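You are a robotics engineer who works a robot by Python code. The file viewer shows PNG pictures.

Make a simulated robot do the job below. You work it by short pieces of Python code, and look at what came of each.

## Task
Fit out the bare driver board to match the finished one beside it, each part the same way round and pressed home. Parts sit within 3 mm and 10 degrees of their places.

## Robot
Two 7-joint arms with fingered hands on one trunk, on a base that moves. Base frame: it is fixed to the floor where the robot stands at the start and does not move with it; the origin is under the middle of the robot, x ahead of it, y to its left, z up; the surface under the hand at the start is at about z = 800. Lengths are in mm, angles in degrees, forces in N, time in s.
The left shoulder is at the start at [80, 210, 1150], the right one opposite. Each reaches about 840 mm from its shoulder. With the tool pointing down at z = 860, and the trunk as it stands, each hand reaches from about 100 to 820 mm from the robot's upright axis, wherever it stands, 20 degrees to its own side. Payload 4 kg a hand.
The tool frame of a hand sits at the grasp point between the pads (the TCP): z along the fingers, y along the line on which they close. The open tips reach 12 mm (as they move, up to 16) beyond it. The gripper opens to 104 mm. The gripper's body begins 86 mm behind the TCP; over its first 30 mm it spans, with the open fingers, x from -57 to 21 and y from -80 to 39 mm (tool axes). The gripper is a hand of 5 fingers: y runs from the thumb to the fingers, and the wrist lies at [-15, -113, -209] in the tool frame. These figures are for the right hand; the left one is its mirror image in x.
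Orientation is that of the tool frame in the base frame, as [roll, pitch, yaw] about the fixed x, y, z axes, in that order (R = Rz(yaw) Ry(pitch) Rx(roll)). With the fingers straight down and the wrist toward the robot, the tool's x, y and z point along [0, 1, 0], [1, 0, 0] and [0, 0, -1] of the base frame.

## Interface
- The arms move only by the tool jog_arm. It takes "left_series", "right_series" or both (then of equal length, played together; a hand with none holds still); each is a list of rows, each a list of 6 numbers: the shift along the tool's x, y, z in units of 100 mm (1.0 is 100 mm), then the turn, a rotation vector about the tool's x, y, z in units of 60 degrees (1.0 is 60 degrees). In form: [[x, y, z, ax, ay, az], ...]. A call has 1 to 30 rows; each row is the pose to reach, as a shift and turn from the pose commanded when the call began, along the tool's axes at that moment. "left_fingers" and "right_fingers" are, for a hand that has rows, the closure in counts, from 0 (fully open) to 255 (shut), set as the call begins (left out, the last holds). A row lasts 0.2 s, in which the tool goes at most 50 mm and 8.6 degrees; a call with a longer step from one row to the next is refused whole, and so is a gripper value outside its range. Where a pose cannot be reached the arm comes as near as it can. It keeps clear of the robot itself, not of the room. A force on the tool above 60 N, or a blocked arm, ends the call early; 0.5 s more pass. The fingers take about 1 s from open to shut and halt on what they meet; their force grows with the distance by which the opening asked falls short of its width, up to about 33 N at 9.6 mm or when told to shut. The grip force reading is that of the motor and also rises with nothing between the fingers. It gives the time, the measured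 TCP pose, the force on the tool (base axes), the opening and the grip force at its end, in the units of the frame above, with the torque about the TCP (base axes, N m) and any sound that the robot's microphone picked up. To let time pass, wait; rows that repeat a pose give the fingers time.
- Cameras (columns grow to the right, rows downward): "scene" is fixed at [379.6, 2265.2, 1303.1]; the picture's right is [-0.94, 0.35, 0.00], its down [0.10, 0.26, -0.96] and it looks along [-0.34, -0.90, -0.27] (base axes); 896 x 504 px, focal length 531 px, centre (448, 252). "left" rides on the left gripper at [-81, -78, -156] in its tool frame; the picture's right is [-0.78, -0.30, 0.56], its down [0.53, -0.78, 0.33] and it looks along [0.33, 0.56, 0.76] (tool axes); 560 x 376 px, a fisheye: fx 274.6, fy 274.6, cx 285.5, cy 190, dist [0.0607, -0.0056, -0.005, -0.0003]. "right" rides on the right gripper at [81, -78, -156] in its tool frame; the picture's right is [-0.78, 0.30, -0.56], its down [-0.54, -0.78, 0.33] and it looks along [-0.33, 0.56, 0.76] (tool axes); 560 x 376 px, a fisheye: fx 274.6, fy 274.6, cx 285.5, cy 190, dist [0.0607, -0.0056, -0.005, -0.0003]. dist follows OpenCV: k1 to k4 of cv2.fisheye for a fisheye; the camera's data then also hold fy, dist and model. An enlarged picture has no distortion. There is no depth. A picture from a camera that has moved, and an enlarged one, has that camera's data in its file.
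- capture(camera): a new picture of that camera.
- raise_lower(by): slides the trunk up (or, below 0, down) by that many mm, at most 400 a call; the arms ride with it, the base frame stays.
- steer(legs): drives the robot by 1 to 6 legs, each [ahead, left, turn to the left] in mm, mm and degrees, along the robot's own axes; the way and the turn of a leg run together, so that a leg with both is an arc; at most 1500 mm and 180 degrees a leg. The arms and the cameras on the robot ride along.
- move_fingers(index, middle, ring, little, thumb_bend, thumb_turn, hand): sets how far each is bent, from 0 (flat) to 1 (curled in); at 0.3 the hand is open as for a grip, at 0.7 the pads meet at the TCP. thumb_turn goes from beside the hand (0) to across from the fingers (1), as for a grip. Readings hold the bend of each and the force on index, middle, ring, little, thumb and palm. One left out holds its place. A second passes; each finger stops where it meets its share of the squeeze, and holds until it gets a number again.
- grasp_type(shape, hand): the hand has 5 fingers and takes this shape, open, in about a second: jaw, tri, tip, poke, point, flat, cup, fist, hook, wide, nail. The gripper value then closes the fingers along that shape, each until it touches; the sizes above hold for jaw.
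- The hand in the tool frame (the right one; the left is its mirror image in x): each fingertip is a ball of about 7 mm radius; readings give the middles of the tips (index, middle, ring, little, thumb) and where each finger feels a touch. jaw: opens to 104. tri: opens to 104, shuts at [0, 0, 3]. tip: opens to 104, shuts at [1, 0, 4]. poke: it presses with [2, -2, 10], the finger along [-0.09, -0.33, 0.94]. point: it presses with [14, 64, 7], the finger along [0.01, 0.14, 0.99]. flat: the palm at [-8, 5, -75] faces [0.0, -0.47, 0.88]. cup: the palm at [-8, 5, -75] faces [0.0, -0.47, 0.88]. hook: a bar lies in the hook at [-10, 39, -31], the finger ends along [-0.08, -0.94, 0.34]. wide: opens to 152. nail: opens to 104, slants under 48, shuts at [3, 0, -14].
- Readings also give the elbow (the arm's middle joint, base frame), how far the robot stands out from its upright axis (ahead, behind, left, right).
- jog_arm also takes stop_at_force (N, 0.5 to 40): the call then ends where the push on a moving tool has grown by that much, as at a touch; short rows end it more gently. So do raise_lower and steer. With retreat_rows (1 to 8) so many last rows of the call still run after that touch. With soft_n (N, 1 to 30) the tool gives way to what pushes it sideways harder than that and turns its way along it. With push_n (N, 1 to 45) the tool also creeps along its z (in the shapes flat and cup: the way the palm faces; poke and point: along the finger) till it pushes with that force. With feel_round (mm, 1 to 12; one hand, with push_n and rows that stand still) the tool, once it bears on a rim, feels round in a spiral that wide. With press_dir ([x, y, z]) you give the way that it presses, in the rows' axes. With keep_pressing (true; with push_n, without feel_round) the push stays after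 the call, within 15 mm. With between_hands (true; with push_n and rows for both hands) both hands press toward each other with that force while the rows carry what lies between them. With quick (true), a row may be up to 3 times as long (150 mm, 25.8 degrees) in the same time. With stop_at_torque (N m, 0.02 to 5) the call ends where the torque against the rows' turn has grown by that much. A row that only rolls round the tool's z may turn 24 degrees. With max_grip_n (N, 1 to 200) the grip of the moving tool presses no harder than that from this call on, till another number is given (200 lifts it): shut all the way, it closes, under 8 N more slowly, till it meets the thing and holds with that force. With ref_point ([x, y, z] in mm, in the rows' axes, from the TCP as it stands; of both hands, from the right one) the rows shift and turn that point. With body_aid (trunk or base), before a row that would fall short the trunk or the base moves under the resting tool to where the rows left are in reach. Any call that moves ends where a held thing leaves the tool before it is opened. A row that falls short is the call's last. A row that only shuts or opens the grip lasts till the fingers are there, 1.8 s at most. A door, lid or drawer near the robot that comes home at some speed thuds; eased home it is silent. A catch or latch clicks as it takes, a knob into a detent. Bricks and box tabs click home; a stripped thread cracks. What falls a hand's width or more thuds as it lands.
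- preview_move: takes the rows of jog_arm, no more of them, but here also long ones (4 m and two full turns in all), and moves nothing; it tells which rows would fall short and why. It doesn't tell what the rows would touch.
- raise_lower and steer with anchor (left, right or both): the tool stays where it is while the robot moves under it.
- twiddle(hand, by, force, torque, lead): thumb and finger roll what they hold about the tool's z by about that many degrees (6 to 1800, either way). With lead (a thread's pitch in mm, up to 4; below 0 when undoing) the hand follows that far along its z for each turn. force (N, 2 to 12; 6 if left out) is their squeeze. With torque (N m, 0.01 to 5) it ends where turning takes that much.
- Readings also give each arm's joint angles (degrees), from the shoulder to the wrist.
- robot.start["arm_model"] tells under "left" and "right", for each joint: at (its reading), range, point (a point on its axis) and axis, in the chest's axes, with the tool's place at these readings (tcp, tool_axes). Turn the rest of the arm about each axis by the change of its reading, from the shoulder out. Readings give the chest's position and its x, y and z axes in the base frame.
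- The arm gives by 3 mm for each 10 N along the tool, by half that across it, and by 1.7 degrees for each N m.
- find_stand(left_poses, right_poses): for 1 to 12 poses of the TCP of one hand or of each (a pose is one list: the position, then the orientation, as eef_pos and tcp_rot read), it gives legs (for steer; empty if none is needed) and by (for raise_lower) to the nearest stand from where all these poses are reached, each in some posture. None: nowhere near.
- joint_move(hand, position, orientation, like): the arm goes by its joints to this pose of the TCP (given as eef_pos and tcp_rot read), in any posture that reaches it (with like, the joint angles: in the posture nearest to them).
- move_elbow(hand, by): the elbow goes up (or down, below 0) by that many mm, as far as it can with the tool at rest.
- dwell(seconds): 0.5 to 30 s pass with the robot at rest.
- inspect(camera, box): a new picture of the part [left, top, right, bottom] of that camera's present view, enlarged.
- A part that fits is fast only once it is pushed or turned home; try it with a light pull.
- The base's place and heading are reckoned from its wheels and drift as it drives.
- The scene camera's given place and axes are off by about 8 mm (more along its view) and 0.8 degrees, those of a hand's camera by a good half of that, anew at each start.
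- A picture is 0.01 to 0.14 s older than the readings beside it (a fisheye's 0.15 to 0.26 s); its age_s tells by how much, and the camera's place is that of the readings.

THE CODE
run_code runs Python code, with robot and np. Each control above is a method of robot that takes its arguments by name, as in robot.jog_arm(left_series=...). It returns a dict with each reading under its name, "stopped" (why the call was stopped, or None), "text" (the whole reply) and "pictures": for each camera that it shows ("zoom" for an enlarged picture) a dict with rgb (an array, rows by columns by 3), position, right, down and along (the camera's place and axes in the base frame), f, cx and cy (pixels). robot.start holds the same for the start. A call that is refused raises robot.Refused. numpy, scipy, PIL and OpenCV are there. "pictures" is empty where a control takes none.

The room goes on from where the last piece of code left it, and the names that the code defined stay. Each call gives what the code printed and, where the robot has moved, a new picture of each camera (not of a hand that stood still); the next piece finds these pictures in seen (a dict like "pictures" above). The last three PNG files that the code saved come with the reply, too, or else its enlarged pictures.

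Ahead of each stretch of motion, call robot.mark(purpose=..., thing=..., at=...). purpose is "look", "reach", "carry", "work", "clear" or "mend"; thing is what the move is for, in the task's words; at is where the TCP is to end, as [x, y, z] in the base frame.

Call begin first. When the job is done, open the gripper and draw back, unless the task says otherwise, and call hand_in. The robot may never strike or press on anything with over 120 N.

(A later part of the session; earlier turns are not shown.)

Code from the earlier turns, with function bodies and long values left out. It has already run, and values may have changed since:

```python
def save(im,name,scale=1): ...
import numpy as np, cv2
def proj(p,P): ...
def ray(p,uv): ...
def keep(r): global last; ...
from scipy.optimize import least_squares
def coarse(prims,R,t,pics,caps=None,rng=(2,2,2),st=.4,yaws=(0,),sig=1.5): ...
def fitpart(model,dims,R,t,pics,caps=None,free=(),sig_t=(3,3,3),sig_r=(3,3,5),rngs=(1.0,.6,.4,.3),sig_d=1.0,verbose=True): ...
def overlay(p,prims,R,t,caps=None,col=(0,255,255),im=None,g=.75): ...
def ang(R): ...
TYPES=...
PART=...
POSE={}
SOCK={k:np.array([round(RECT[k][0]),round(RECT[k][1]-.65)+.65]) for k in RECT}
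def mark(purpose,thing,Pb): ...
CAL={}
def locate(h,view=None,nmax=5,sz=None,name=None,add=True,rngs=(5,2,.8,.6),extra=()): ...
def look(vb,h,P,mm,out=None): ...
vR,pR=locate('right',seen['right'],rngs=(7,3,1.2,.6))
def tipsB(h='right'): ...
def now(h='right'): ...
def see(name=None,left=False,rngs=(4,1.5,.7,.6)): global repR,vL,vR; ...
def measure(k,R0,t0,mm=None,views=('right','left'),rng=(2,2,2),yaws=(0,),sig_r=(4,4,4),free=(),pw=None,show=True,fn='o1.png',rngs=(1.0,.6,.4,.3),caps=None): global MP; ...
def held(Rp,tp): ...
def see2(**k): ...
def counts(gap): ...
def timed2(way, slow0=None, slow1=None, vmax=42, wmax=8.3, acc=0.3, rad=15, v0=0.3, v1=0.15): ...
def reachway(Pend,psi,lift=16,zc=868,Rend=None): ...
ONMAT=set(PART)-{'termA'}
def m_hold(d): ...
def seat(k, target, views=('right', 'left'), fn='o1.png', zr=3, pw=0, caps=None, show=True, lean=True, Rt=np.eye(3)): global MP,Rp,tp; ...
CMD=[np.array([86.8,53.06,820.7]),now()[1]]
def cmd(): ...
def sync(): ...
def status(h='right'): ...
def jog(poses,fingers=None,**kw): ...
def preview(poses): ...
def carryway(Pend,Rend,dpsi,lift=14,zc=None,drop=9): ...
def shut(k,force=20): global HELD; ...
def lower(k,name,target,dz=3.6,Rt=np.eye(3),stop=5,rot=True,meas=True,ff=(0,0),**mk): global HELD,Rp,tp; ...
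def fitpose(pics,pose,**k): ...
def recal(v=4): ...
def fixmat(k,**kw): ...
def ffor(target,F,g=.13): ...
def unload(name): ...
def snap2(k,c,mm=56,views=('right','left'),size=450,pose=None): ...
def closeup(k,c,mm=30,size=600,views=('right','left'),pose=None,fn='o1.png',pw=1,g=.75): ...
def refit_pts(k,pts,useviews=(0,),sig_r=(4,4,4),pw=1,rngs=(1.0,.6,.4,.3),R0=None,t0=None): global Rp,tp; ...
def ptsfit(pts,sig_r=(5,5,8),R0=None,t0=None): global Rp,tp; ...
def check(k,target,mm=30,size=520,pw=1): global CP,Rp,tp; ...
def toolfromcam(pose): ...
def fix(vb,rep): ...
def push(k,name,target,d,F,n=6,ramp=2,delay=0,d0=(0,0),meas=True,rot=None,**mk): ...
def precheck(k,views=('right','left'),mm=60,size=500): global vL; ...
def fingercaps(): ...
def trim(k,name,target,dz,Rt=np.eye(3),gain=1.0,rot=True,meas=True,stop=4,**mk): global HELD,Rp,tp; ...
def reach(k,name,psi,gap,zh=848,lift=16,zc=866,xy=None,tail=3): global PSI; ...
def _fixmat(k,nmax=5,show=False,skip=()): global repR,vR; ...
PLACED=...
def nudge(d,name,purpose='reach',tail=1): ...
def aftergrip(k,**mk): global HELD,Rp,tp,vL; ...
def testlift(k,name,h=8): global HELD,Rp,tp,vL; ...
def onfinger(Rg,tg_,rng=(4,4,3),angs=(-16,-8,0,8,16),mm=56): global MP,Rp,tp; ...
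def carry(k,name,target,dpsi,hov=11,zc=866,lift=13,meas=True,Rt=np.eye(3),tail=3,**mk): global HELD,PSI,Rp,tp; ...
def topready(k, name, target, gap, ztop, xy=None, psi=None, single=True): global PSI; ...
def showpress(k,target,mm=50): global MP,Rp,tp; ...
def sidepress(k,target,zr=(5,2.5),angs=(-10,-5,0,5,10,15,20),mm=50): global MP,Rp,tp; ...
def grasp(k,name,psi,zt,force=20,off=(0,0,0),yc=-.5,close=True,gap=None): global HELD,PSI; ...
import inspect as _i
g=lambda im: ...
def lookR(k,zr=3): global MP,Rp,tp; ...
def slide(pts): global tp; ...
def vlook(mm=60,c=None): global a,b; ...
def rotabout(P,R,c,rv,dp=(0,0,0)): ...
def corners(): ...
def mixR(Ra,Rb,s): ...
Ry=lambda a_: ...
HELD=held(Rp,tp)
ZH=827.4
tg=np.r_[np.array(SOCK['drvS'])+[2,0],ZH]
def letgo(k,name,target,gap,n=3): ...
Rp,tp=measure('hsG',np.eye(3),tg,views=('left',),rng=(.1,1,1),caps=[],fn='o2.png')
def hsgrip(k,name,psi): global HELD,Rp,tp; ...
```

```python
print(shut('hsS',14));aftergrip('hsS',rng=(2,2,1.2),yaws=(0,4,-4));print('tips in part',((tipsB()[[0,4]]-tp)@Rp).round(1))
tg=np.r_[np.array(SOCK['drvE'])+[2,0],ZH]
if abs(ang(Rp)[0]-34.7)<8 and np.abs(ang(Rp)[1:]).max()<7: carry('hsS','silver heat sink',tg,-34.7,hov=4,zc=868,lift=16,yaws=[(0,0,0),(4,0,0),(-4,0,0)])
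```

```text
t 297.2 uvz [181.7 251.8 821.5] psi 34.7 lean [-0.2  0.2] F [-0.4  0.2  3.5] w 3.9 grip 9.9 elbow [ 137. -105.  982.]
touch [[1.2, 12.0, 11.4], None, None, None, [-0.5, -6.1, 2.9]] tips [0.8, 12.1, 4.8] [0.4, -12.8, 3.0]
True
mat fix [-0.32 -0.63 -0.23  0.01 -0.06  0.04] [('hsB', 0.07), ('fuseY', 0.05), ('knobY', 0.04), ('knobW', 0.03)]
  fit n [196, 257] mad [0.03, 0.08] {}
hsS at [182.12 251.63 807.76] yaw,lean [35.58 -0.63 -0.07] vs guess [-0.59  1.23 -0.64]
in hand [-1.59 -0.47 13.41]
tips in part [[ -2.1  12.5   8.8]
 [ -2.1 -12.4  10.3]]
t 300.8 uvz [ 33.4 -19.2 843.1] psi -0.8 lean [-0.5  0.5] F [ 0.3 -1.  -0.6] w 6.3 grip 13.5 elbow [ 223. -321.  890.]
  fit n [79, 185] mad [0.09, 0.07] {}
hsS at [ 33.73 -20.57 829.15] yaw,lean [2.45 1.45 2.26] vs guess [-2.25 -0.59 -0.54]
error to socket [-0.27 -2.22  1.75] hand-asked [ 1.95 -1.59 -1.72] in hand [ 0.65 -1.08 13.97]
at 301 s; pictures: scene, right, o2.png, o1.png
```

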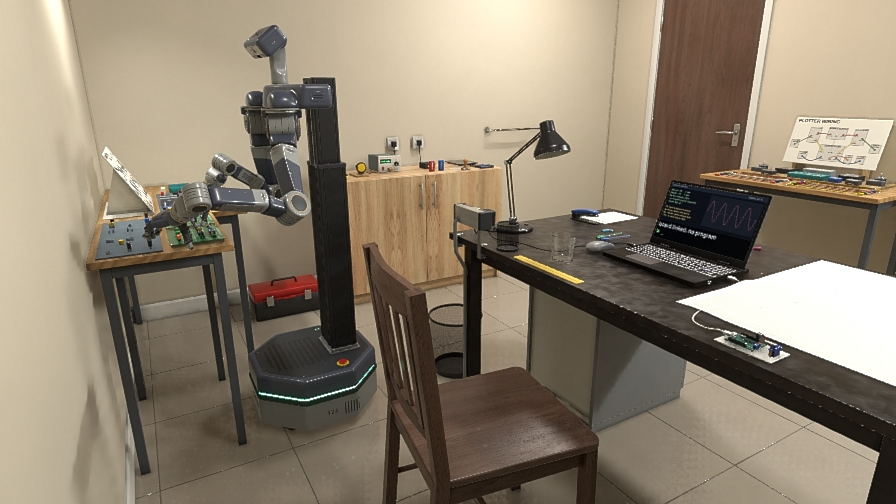

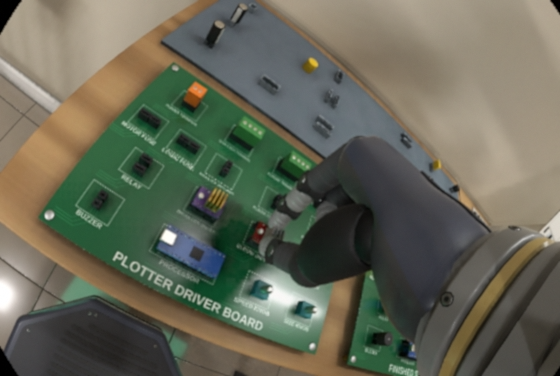

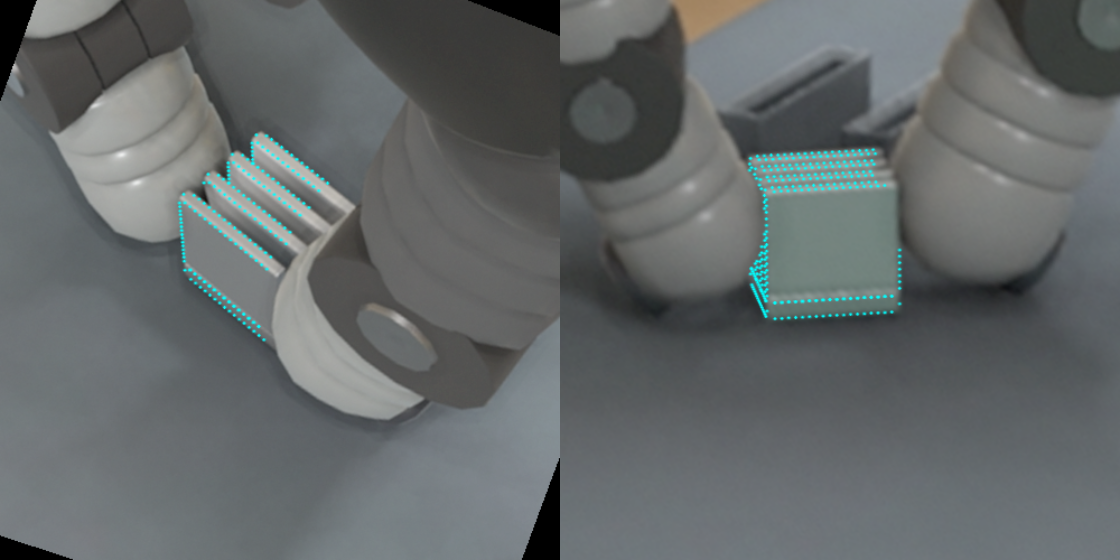

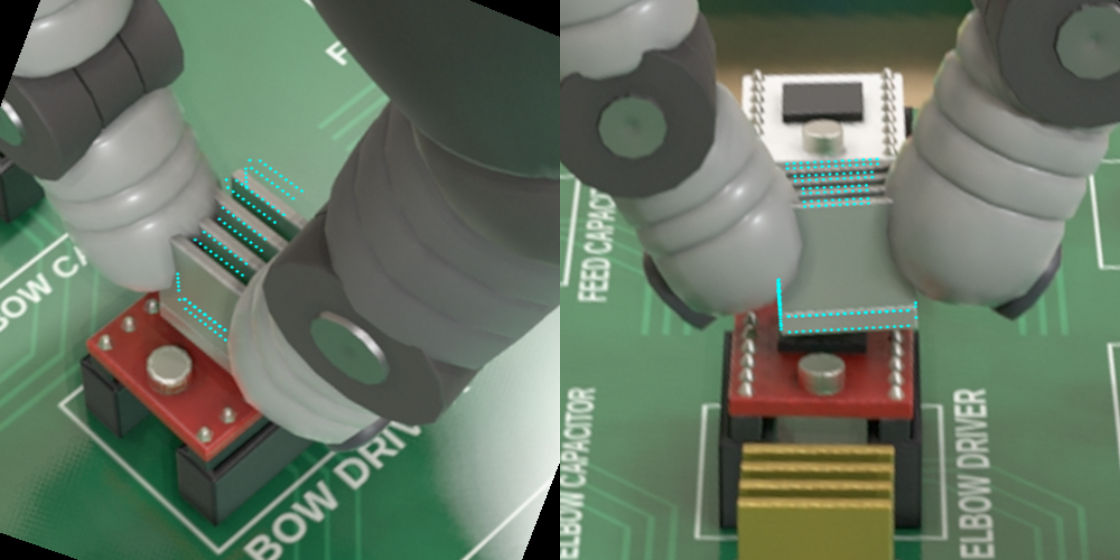

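```python
Rp,tp=measure('hsS',np.eye(3),np.array([31.,-20.7,830.6]),rng=(2,1,1.5),yaws=[(0,0,0),(4,0,0),(0,5,0),(0,-5,0),(0,10,0),(0,-10,0)]);print('error',(tp-tg).round(2),((tipsB()[[0,4]]-tp)@Rp).round(1),held(Rp,tp)[1].round(2))
```

```text
fit n [138, 155] mad [0.09, 0.06] {}
hsS at [ 30.81 -20.71 830.56] yaw,lean [0.26 4.3  1.23] vs guess [-0.19 -0.01 -0.04]
error [-3.19 -2.36  3.16] [[-2.  10.5  9. ]
 [-0.6 -9.9  8.2]] [ 3.59 -1.24 12.58]
at 301 s; pictures: o1.png
```

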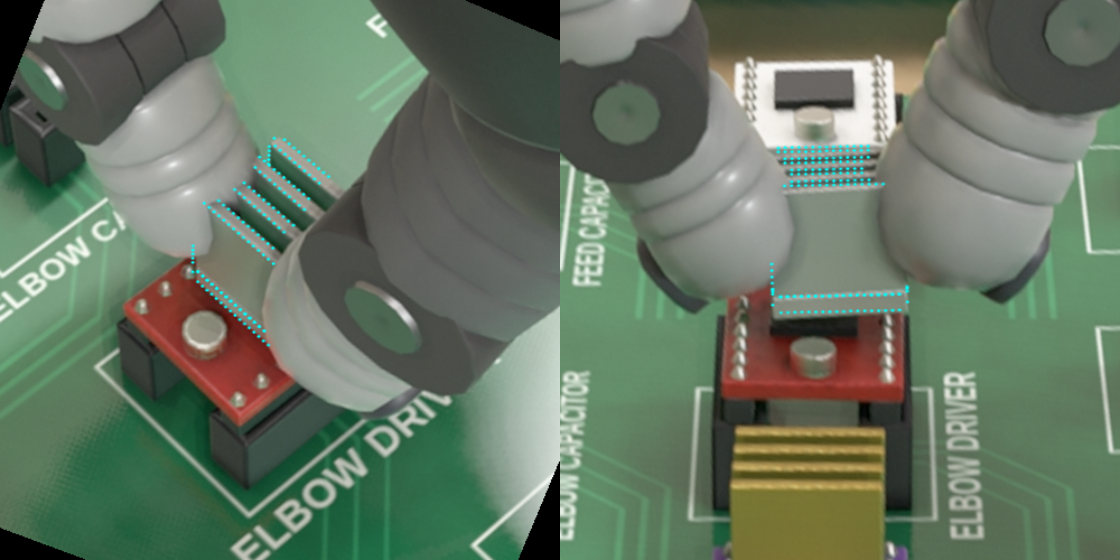

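```python
trim('hsS','silver heat sink',tg,2.0,stop=3,rng=(1.3,1.3,1.5));print(last['right_fingertips'][0],last['right_fingertips'][4])
```

```text
t 302.0 uvz [ 36.5 -17.4 840.8] psi -0.9 lean [4.2 1.4] F [-0.9 -0.5 -0.5] w 6.3 grip 14.4 elbow [ 215. -322.  888.]
   !! ['heard: snap']
  fit n [149, 174] mad [0.1, 0.1] {}
hsS at [ 32.77 -18.52 828.12] yaw,lean [-1.73  4.32  0.69] vs guess [-1.04 -0.2  -0.28]
error to socket [-1.23 -0.17  0.72] hand-asked [-0.27  0.03 -0.98] asked move [ 2.24  2.07 -0.9 ] in hand [ 4.64 -1.47 12.78]
[5.2, 9.5, 3.8] [3.5, -10.9, 4.1]
at 302 s; pictures: scene, right, o1.png
```

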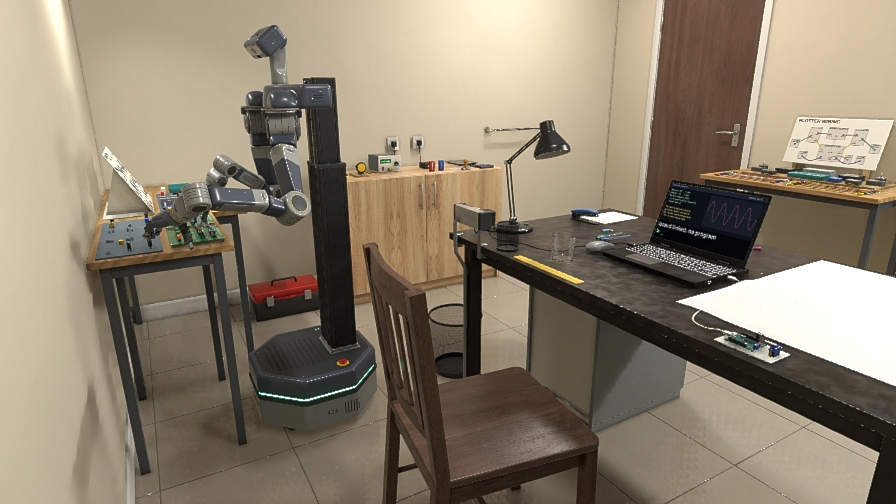

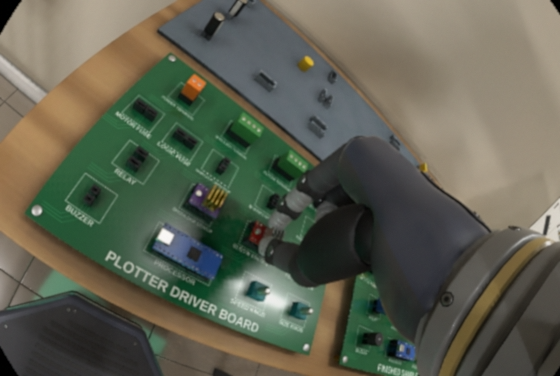

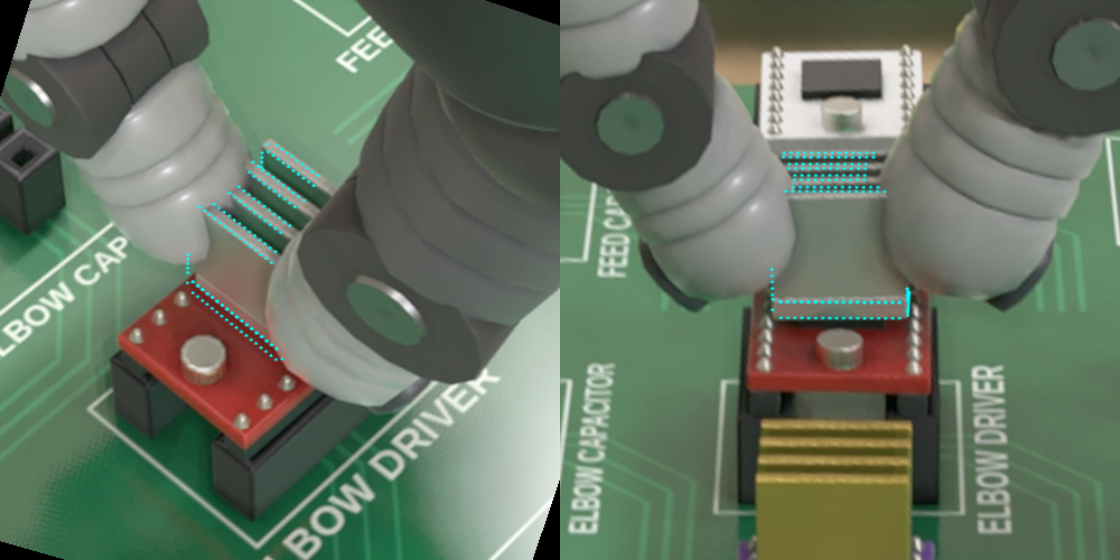

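```python
sync();push('hsS','silver heat sink',tg,ffor(tg,8,.11),8,n=7,ramp=3,delay=0,d0=(0,0),meas=False)
see2(left=True);Rp,tp=measure('hsS',np.eye(3),tg,rng=(1.2,1,1),yaws=[(0,0,0),(0,3,0),(0,-3,0)]);print('error',(tp-tg).round(2),last.get('right_touch'))
```

```text
t 303.6 uvz [ 37.1 -17.5 840.5] psi -1.1 lean [3.6 2. ] F [-1.5  0.5  6.8] w 6.4 grip 14.5 elbow [ 220. -322.  888.]
mean F [-1.4 -0.4  7.9]
  fit n [155, 179] mad [0.1, 0.1] {}
hsS at [ 32.83 -18.47 827.84] yaw,lean [-2.04  4.69  0.64] vs guess [-1.17 -0.12  0.44]
error [-1.17 -0.12  0.44] [[4.7, 5.1, 3.3], None, None, None, [3.3, -5.9, 2.7]]
at 304 s; pictures: scene, o1.png
```

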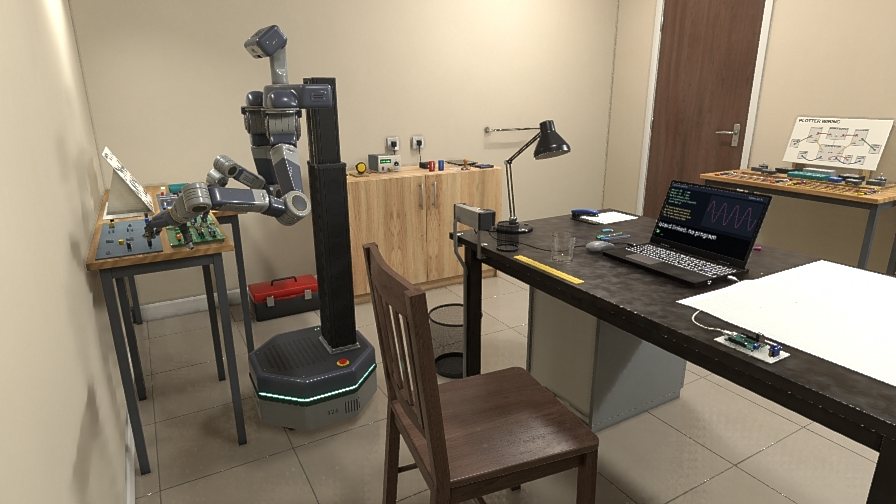

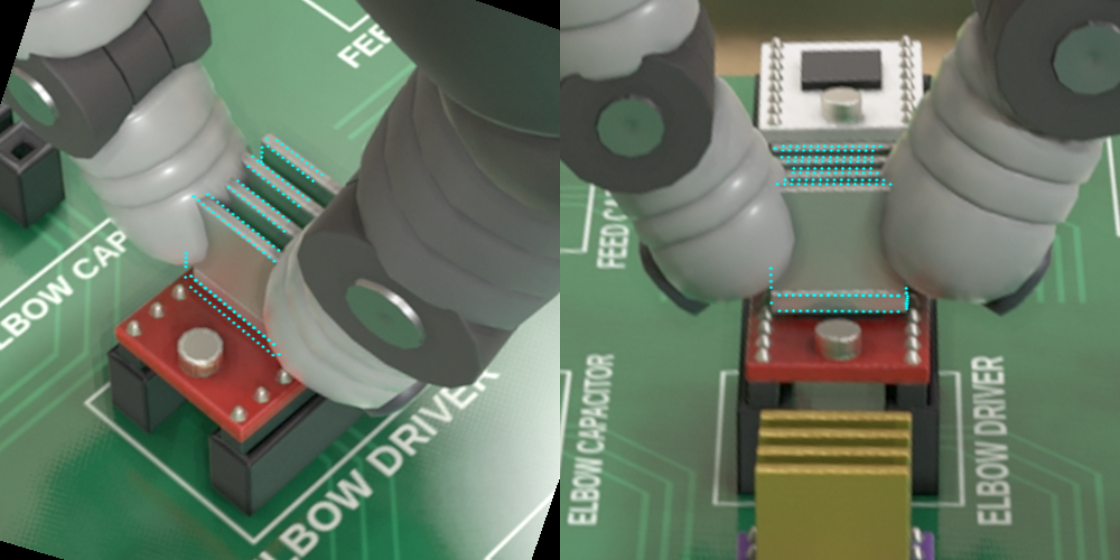

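```python
letgo('hsS','silver heat sink',tg,19,3);tgS=tg.copy()
reach('hsB','blue heat sink',44,19,zh=838,lift=18,zc=866)
vL,_=locate('left',add=False,nmax=3);q=look(vL,'left',tgS+[0,0,4],36,600);mod,d=TYPES['hs'];save(np.hstack([q['rgb'],overlay(q,mod(d),np.eye(3),tgS,[])]),'o2.png')
```

```text
t 304.7 uvz [ 36.5 -17.4 839.3] psi -1.2 lean [4.4 1.5] F [-0.4 -0.2 -0.7] w 16.7 grip 0.1 elbow [ 218. -319.  892.]
t 307.4 uvz [169.2 147.9 837. ] psi 44.0 lean [-0.4 -0.1] F [ 0.  -0.3 -0.4] w 20.2 grip 0.0 elbow [ 122. -169.  939.]
mat fix [ 0.15  0.7  -1.03 -0.03 -0.05 -0.  ] [('hsB', 0.01), ('termA', 0.12), ('knobY', 0.04), ('knobW', 0.12), ('termF', 0.29)]
hand - asked [-1.09  0.74 -1.8 ]
at 307 s; pictures: scene, right, o1.png, o2.png
```

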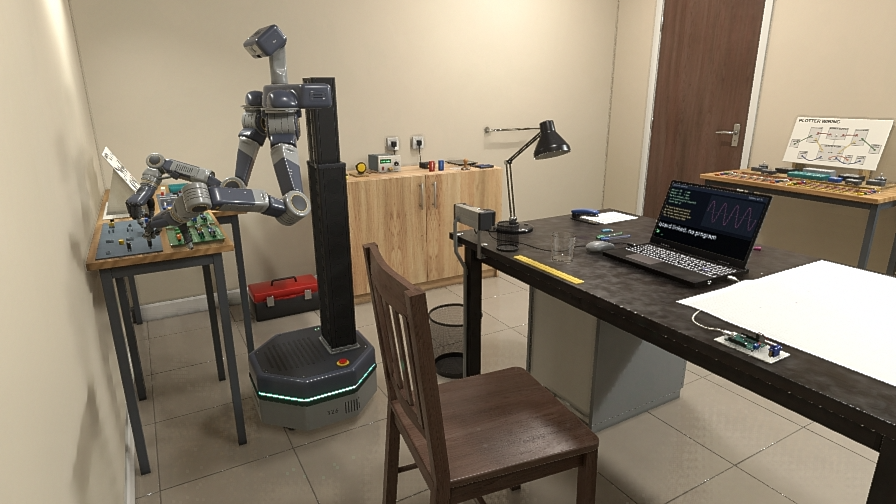

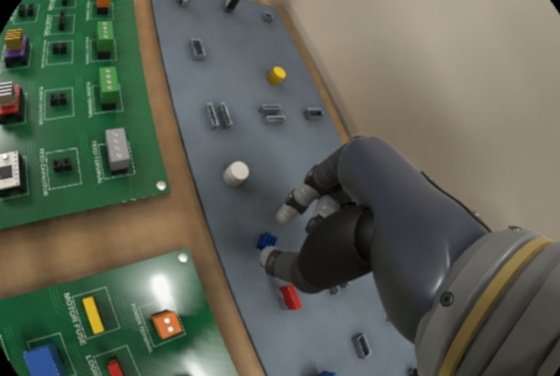

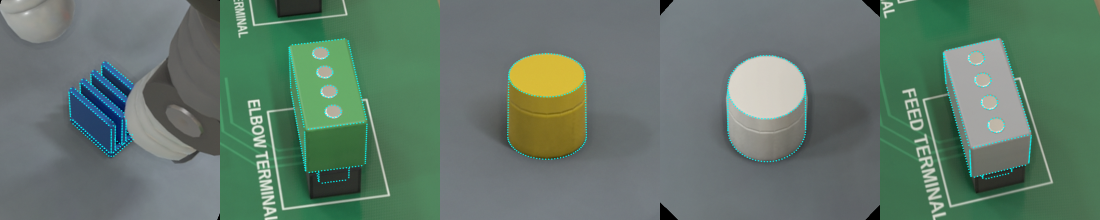

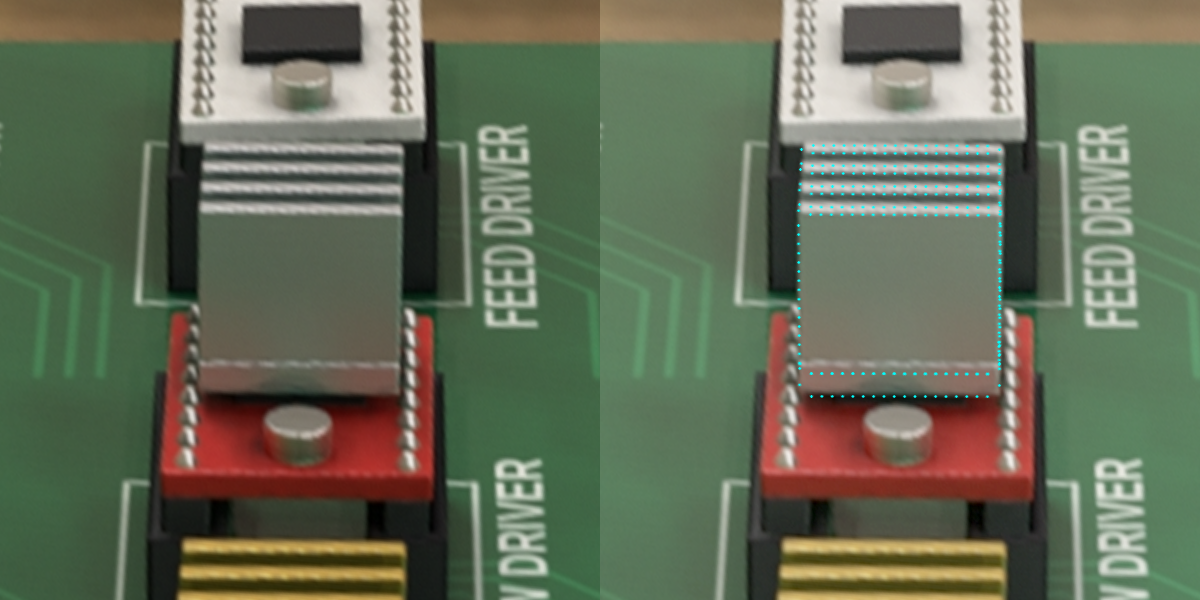

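```python
ok=grasp('hsB','blue heat sink',44,821.5,force=12);print(ok)
if ok:
    aftergrip('hsB',rng=(2,2,1.2),yaws=(0,4,-4));print('tips in part',((tipsB()[[0,4]]-tp)@Rp).round(1))
    tg=np.r_[np.array(SOCK['drvF'])+[2,0],ZH]
    if abs(ang(Rp)[0]-44)<8 and np.abs(ang(Rp)[1:]).max()<7 and last['right_gripper_width']>6: carry('hsB','blue heat sink',tg,-44,hov=5,zc=866,lift=16,yaws=[(0,0,0),(4,0,0),(-4,0,0)])
else: precheck('hsB')
```

```text
t 308.4 uvz [171.  147.3 822.2] psi 44.0 lean [ 0.1 -0.3] F [-0.9 -0.4 -0.5] w 20.2 grip 0.1 elbow [ 126. -178.  937.]
t 309.7 uvz [171.1 147.2 822.4] psi 44.0 lean [ 0.2 -0.2] F [-0.5 -0.4 -0.5] w 10.0 grip 11.9 elbow [ 126. -178.  937.]
touch [[1.1, 7.0, 2.8], None, None, None, [1.4, -5.8, 2.8]] tips [0.5, 12.1, 4.7] [0.0, -10.8, 3.3]
True
mat fix [-0.   -0.12 -1.11  0.   -0.03 -0.05] [('termF', 0.15), ('knobY', 0.04), ('termA', 0.16)]
  fit n [185, 235] mad [0.04, 0.07] {}
hsB at [168.44 147.93 808.78] yaw,lean [49.4  -1.49  1.79] vs guess [-1.36  0.    0.38]
in hand [ 1.36  0.98 13.49]
tips in part [[  1.9  10.7   9.2]
 [  0.2 -12.2   9.7]]
t 312.9 uvz [ 86.6 -19.5 844.9] psi -5.4 lean [0.2 2.3] F [0.2 0.2 0.2] w 10.9 grip 11.9 elbow [ 272. -328.  895.]
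  fit n [153, 247] mad [0.08, 0.06] {}
hsB at [ 84.94 -18.68 831.51] yaw,lean [ 0.62  3.36 -1.06] vs guess [-0.63  0.07 -0.42]
error to socket [-1.06 -0.33  4.11] hand-asked [-0.43 -0.43 -0.47] in hand [ 1.99  0.97 13.92]
at 313 s; pictures: scene, right, o2.png, o1.png
```

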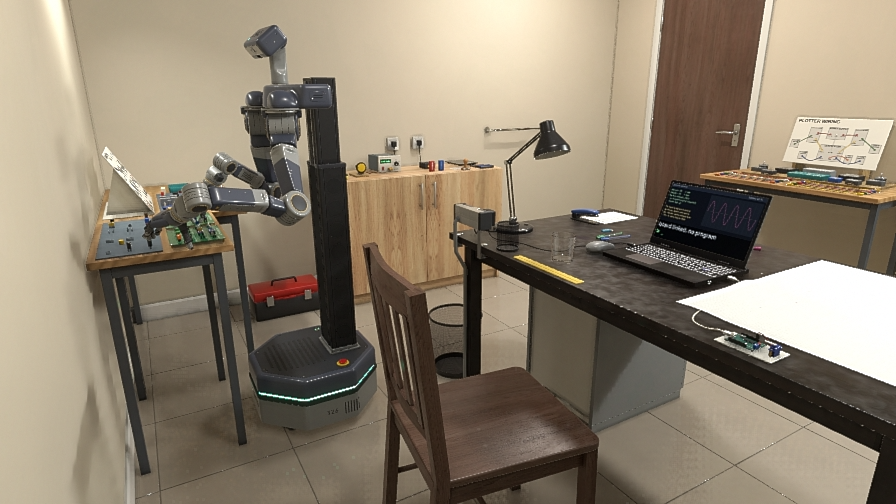

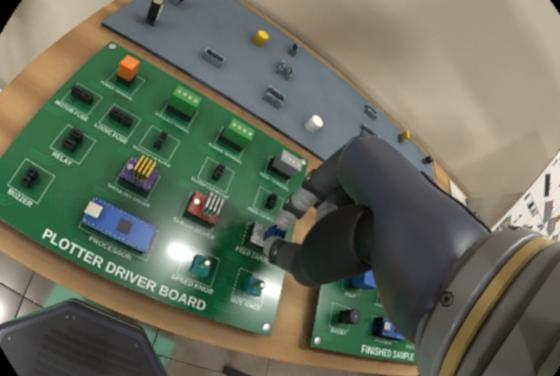

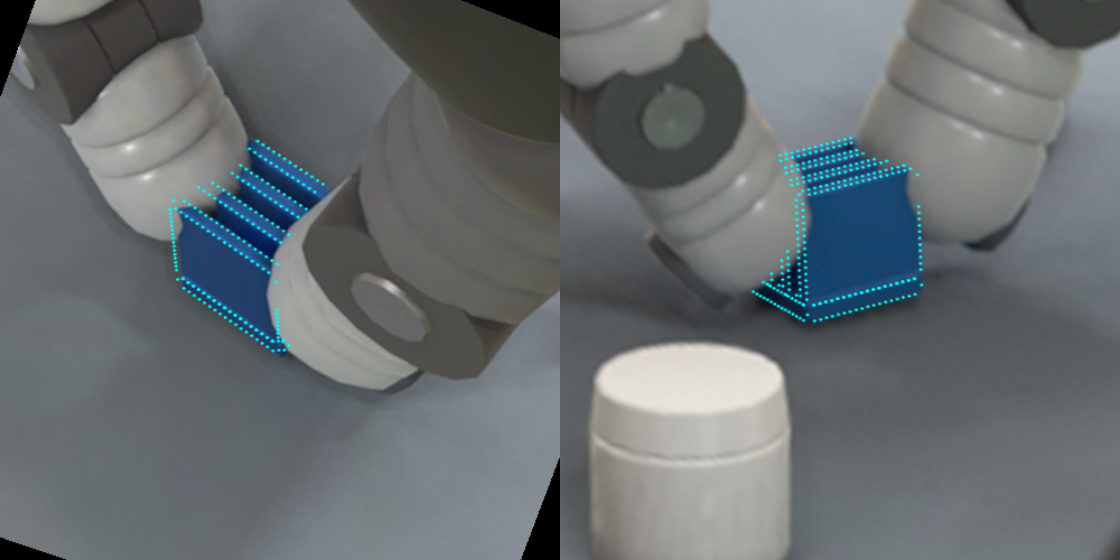

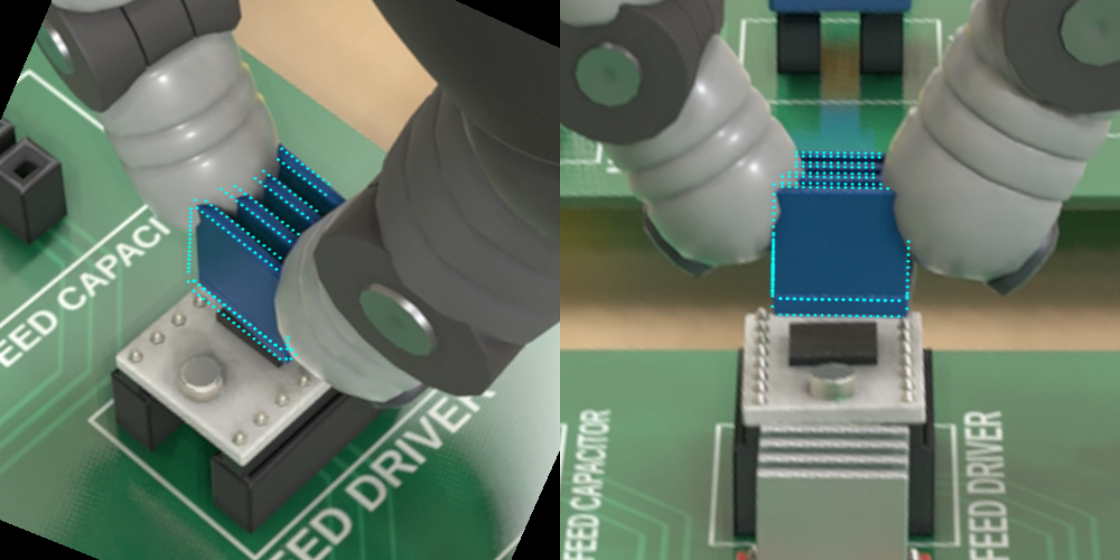

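```python
sync();P0,R0=cmd();mark('carry','blue heat sink',P0+[.5,.3,-4]);jog([(P0+[.5,.3,-1.2],R0),(P0+[.5,.3,-2.6],R0)])
push('hsB','blue heat sink',tg,ffor(tg,8,.11),8,n=8,ramp=3,delay=0,d0=(0,0),meas=False)
see2(left=True);mod,d=TYPES['hs'];MP=[look(v_,h,tg+[0,0,4],36,560) for v_,h in((vR,'right'),(vL,'left'))];save(np.hstack([overlay(q,mod(d),np.eye(3),tg,fingercaps()) for q in MP]),'o1.png')
```

```text
t 313.6 uvz [ 86.3 -19.3 842.3] psi -5.5 lean [0.2 2.1] F [ 0.2 -0.1  0.3] w 10.9 grip 11.9 elbow [ 274. -330.  900.]
t 315.4 uvz [ 85.6 -19.6 838.9] psi -5.6 lean [0.2 2.5] F [0.4 1.7 6.8] w 11.1 grip 12.3 elbow [ 280. -330.  898.]
   !! ['heard: snap']
mean F [-0.3  1.7  8.2]
at 315 s; pictures: scene, right, o1.png
```

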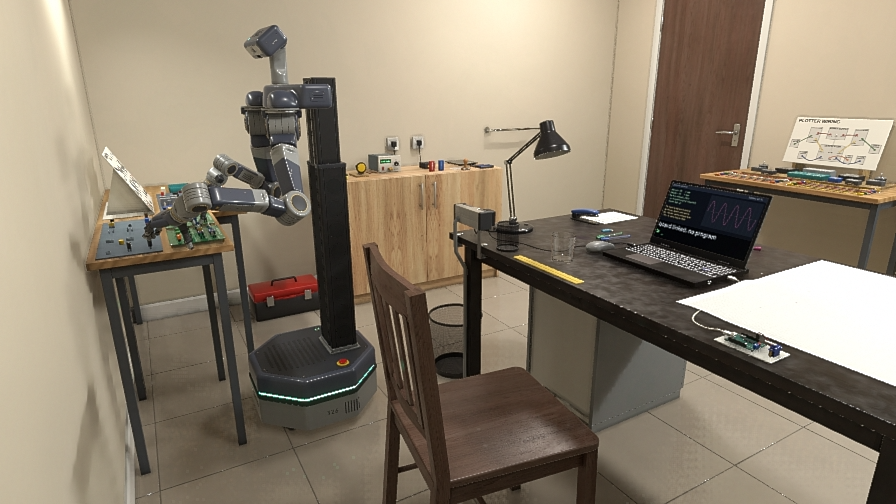

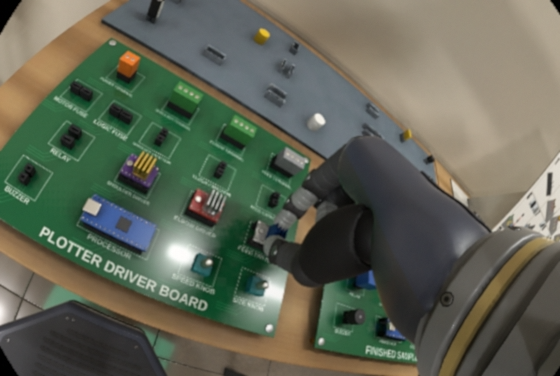

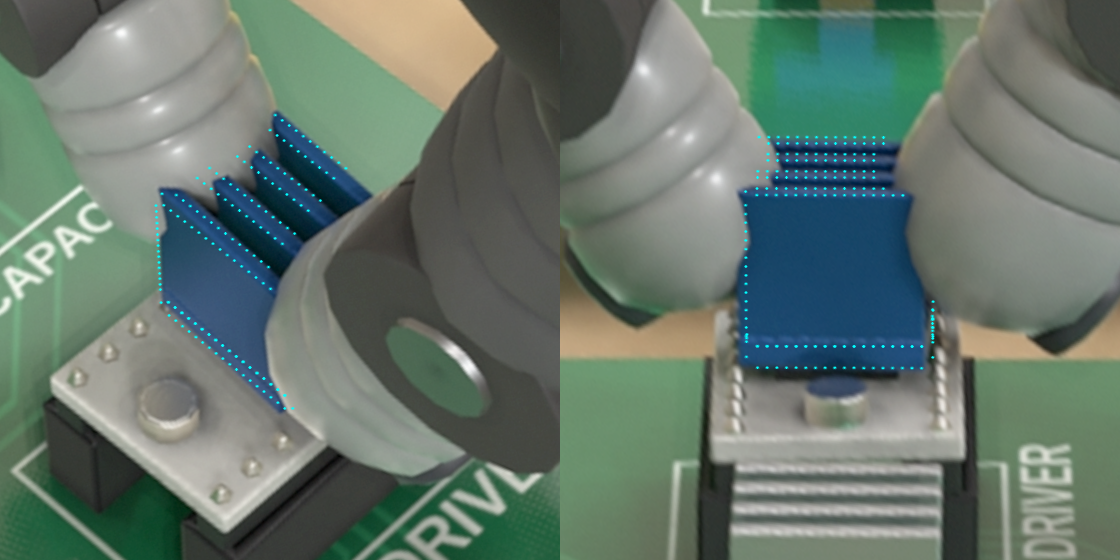

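```python
letgo('hsB','blue heat sink',tg,19,2)
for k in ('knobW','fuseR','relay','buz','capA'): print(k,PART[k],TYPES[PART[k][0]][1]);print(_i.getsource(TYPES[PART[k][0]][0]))
reach('knobW','white knob',-22,26,zh=841,lift=16,zc=866)
```

```text
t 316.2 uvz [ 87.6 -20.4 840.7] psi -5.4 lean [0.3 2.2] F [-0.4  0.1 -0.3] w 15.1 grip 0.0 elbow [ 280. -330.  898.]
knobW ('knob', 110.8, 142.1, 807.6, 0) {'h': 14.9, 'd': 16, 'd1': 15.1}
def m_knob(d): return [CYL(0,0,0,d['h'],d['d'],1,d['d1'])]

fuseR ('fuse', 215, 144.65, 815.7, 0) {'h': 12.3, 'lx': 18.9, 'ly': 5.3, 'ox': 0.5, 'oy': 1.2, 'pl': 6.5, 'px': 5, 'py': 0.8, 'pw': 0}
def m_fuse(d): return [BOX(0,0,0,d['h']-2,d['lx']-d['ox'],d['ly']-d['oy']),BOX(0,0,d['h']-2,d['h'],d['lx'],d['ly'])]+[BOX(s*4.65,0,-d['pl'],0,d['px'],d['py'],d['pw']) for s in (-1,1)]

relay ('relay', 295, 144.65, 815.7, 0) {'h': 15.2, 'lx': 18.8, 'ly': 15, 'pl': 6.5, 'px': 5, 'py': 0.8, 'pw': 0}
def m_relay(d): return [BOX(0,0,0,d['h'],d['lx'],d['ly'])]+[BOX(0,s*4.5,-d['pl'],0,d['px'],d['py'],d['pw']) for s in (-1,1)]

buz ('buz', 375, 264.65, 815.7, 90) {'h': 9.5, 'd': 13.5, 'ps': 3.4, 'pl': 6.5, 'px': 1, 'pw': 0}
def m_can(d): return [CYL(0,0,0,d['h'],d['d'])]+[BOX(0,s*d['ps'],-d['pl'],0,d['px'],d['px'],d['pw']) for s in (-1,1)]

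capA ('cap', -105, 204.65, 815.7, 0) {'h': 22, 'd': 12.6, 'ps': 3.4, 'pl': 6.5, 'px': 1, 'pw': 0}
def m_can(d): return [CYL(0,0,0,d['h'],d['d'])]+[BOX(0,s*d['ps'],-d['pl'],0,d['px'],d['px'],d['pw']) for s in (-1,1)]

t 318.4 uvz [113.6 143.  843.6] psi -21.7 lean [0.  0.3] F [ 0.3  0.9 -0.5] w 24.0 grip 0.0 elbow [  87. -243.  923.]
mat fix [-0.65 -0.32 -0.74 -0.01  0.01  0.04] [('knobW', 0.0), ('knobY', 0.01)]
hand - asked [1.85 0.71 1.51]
at 318 s; pictures: scene, right, o1.png
```

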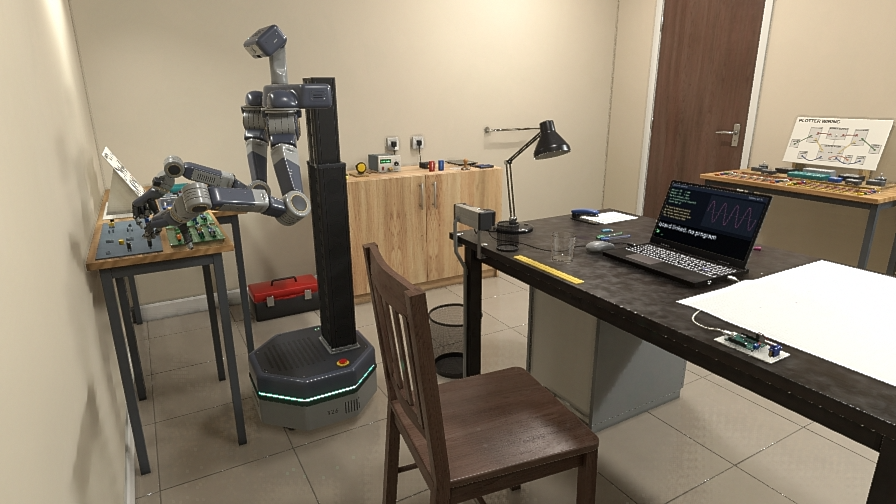

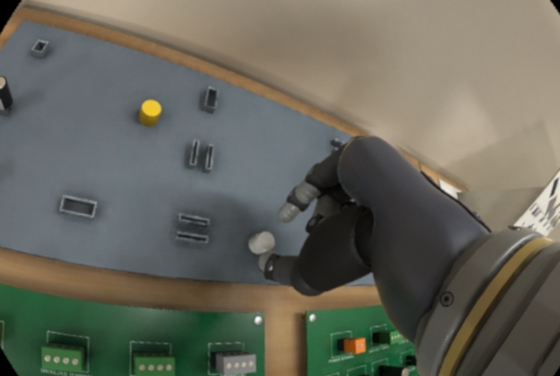

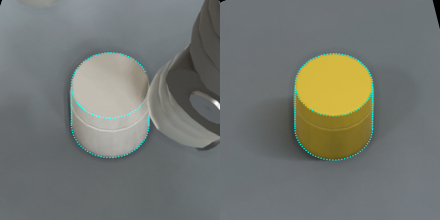

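```python
def boxgrip(k,name,psi,zt,force=20,**mk):
    ok=grasp(k,name,psi,zt,force=force);print(ok)
    if not ok: precheck(k);return False
    aftergrip(k,**mk);print('tips in part',((tipsB()[[0,4]]-tp)@Rp).round(1));return np.abs(ang(Rp)[1:]).max()<7
tg=np.r_[SOCK['knobW'],822.4]
if boxgrip('knobW','white knob',-22,822.3,sig_r=(4,4,.01)):
    carry('knobW','white knob',tg,0,hov=14,zc=872,lift=16,sig_r=(4,4,.01))
```

```text
t 319.7 uvz [109.8 142.8 821.5] psi -22.3 lean [ 0.2 -0.4] F [ 0.6 -1.  -0.4] w 24.0 grip 0.2 elbow [  96. -249.  922.]
t 321.3 uvz [109.8 143.  821.6] psi -22.3 lean [ 0.2 -0.4] F [-0.1 -0.3 -0.6] w 0.0 grip 8.0 elbow [  96. -249.  922.]
   !! ['stopped in row 1 (right hand): the held thing left the tool; the commanded pose is now the measured one']
touch None tips [1.0, 7.3, 5.1] [0.3, -5.7, 3.4]
False
mat fix [ 1.59  3.2  -3.81 -0.02 -0.04  0.88] [('knobW', 0.03), ('knobY', 0.09)]
hand-asked [-0.02  5.06 -3.59] tips z [812.9 814.6]
at 321 s; pictures: scene, right, o1.png
```

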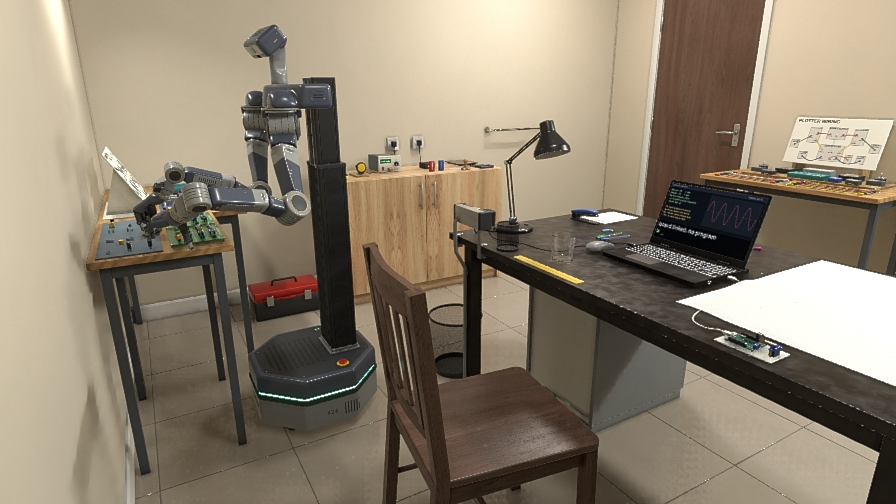

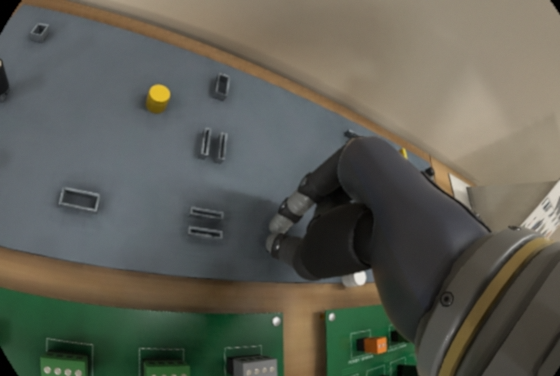

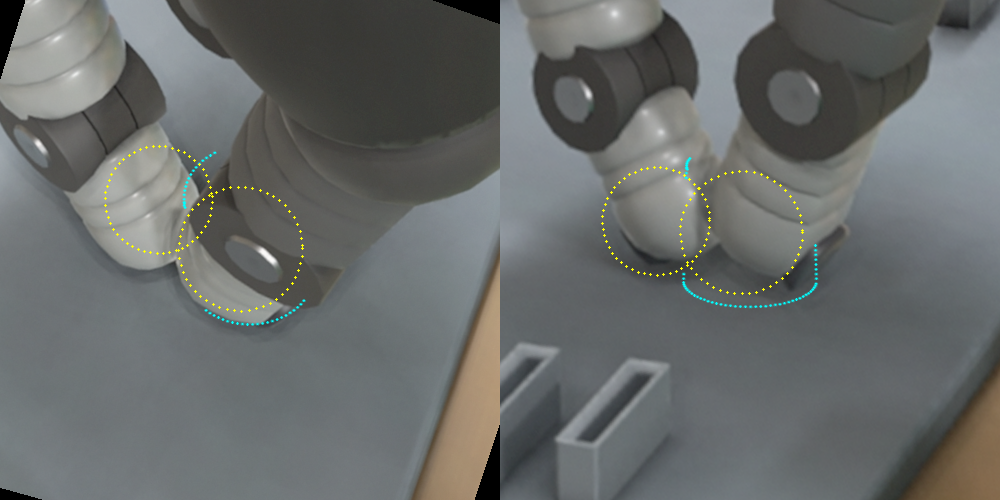

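```python
ONMAT.discard('knobW');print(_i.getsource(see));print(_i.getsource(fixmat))
see2(left=True);sync();print(now()[0].round(2))
def ground(v_,uv,z):
    r=ray(v_,uv) if 'ray' in globals() else None
    return v_['position']+r*(z-v_['position'][2])/r[2]
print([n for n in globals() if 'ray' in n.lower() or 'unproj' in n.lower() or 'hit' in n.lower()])
s=least_squares(lambda x:proj(vR,np.r_[x,812])-np.array([354,279]),[160,120]);c=np.r_[s.x,812];print(c)
a=look(vR,'right',c,60,600);b=look(vL,'left',c,60,600);save(np.hstack([a['rgb'],b['rgb']]),'o1.png')
```

```text
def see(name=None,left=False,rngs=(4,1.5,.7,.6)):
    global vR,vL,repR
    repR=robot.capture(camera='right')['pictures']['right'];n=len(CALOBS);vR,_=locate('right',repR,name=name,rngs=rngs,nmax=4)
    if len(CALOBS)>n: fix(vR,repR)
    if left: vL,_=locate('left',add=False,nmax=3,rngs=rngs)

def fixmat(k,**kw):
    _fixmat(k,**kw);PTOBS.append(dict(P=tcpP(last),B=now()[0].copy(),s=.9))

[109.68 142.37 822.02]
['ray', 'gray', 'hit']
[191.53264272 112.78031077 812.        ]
at 321 s; pictures: o1.png
```

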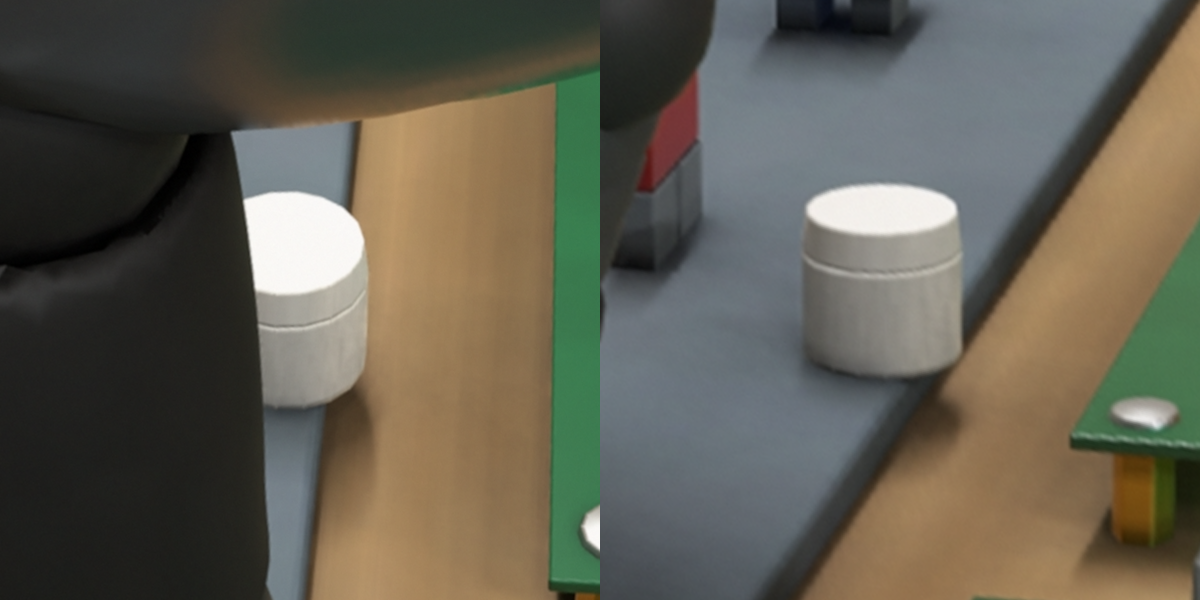

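```python
mod,d=TYPES['knob'];MP=[a,b];R_,t_=coarse(mod(d),np.eye(3),np.r_[c[:2]+[-2,2],807.6],MP,fingercaps(),rng=(6,5,0));R_,t_,_=fitpart(mod,d,R_,t_,MP,fingercaps(),sig_t=(3,3,.01),sig_r=(.01,.01,.01));print(t_.round(2))
save(np.hstack([overlay(q,mod(d),R_,t_,[]) for q in MP]),'o2.png');POSE['knobW']=(np.eye(3),t_)
```

```text
fit n [151] mad [0.07] {}
[188.57 113.94 807.6 ]
at 321 s; pictures: o2.png
```

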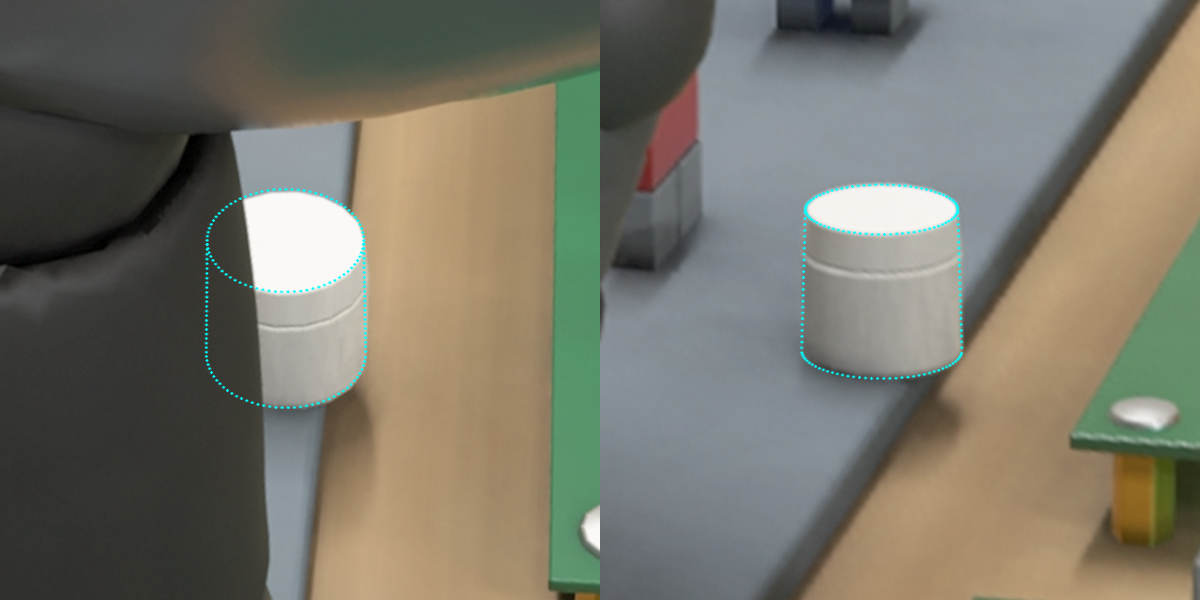

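```python
_mark0=mark;MEND=True
def mark(purpose,thing,Pb): return _mark0('mend' if MEND else purpose,thing,Pb)
ONMAT.add('knobW')
reach('knobW','white knob',0,25,zh=840,lift=12,zc=846)
def hereknob(k):
    # the knob as the hand camera sees it, with the hand's pose fixed on the board
    global vL
    see2(left=True);mod,d=TYPES[PART[k][0]];R0,t0=POSE[k];P_=[look(v_,h,t0+[0,0,6],50,500) for v_,h in((vR,'right'),(vL,'left'))]
    R_,t_,_=fitpart(mod,d,R0,t0,P_,fingercaps(),sig_t=(3,3,.01),sig_r=(.01,.01,.01));POSE[k]=(R_,t_);print(t_.round(2),now()[0].round(2));sync()
hereknob('knobW')
print(grasp('knobW','white knob',0,821.5,close=False,off=(.5,0,0)));precheck('knobW');print('tips rel knob',(tipsB()[[0,4]]-POSE['knobW'][1]).round(1))
```

```text
t 323.5 uvz [187.6 114.2 841.8] psi -0.1 lean [ 0.3 -0. ] F [ 0.1 -0.8  0.5] w 26.0 grip 0.0 elbow [ 136. -255.  906.]
mat fix [-1.52  0.3   0.16 -0.12 -0.11 -0.08] [('knobW', 0.06), ('termF', 0.28), ('knobY', 0.14)]
hand - asked [-1.26  1.01  1.36]
  fit n [124, 153] mad [0.08, 0.15] {}
[188.22 113.86 807.61] [187.38 115.1  840.64]
t 325.3 uvz [188.8 114.4 820.5] psi 0.2 lean [-0.4  0.3] F [-0.1  0.7  0.9] w 24.1 grip 0.1 elbow [ 146. -269.  900.]
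True
mat fix [-1.18 -1.72 -0.16 -0.02  0.01 -0.11] [('knobW', 0.01), ('termF', 0.03)]
hand-asked [ 0.6  -0.27  0.76] tips z [818.9 819.3]
tips rel knob [[  0.8  19.1  11.3]
 [  1.3 -19.4  11.7]]
at 325 s; pictures: scene, right, o1.png
```

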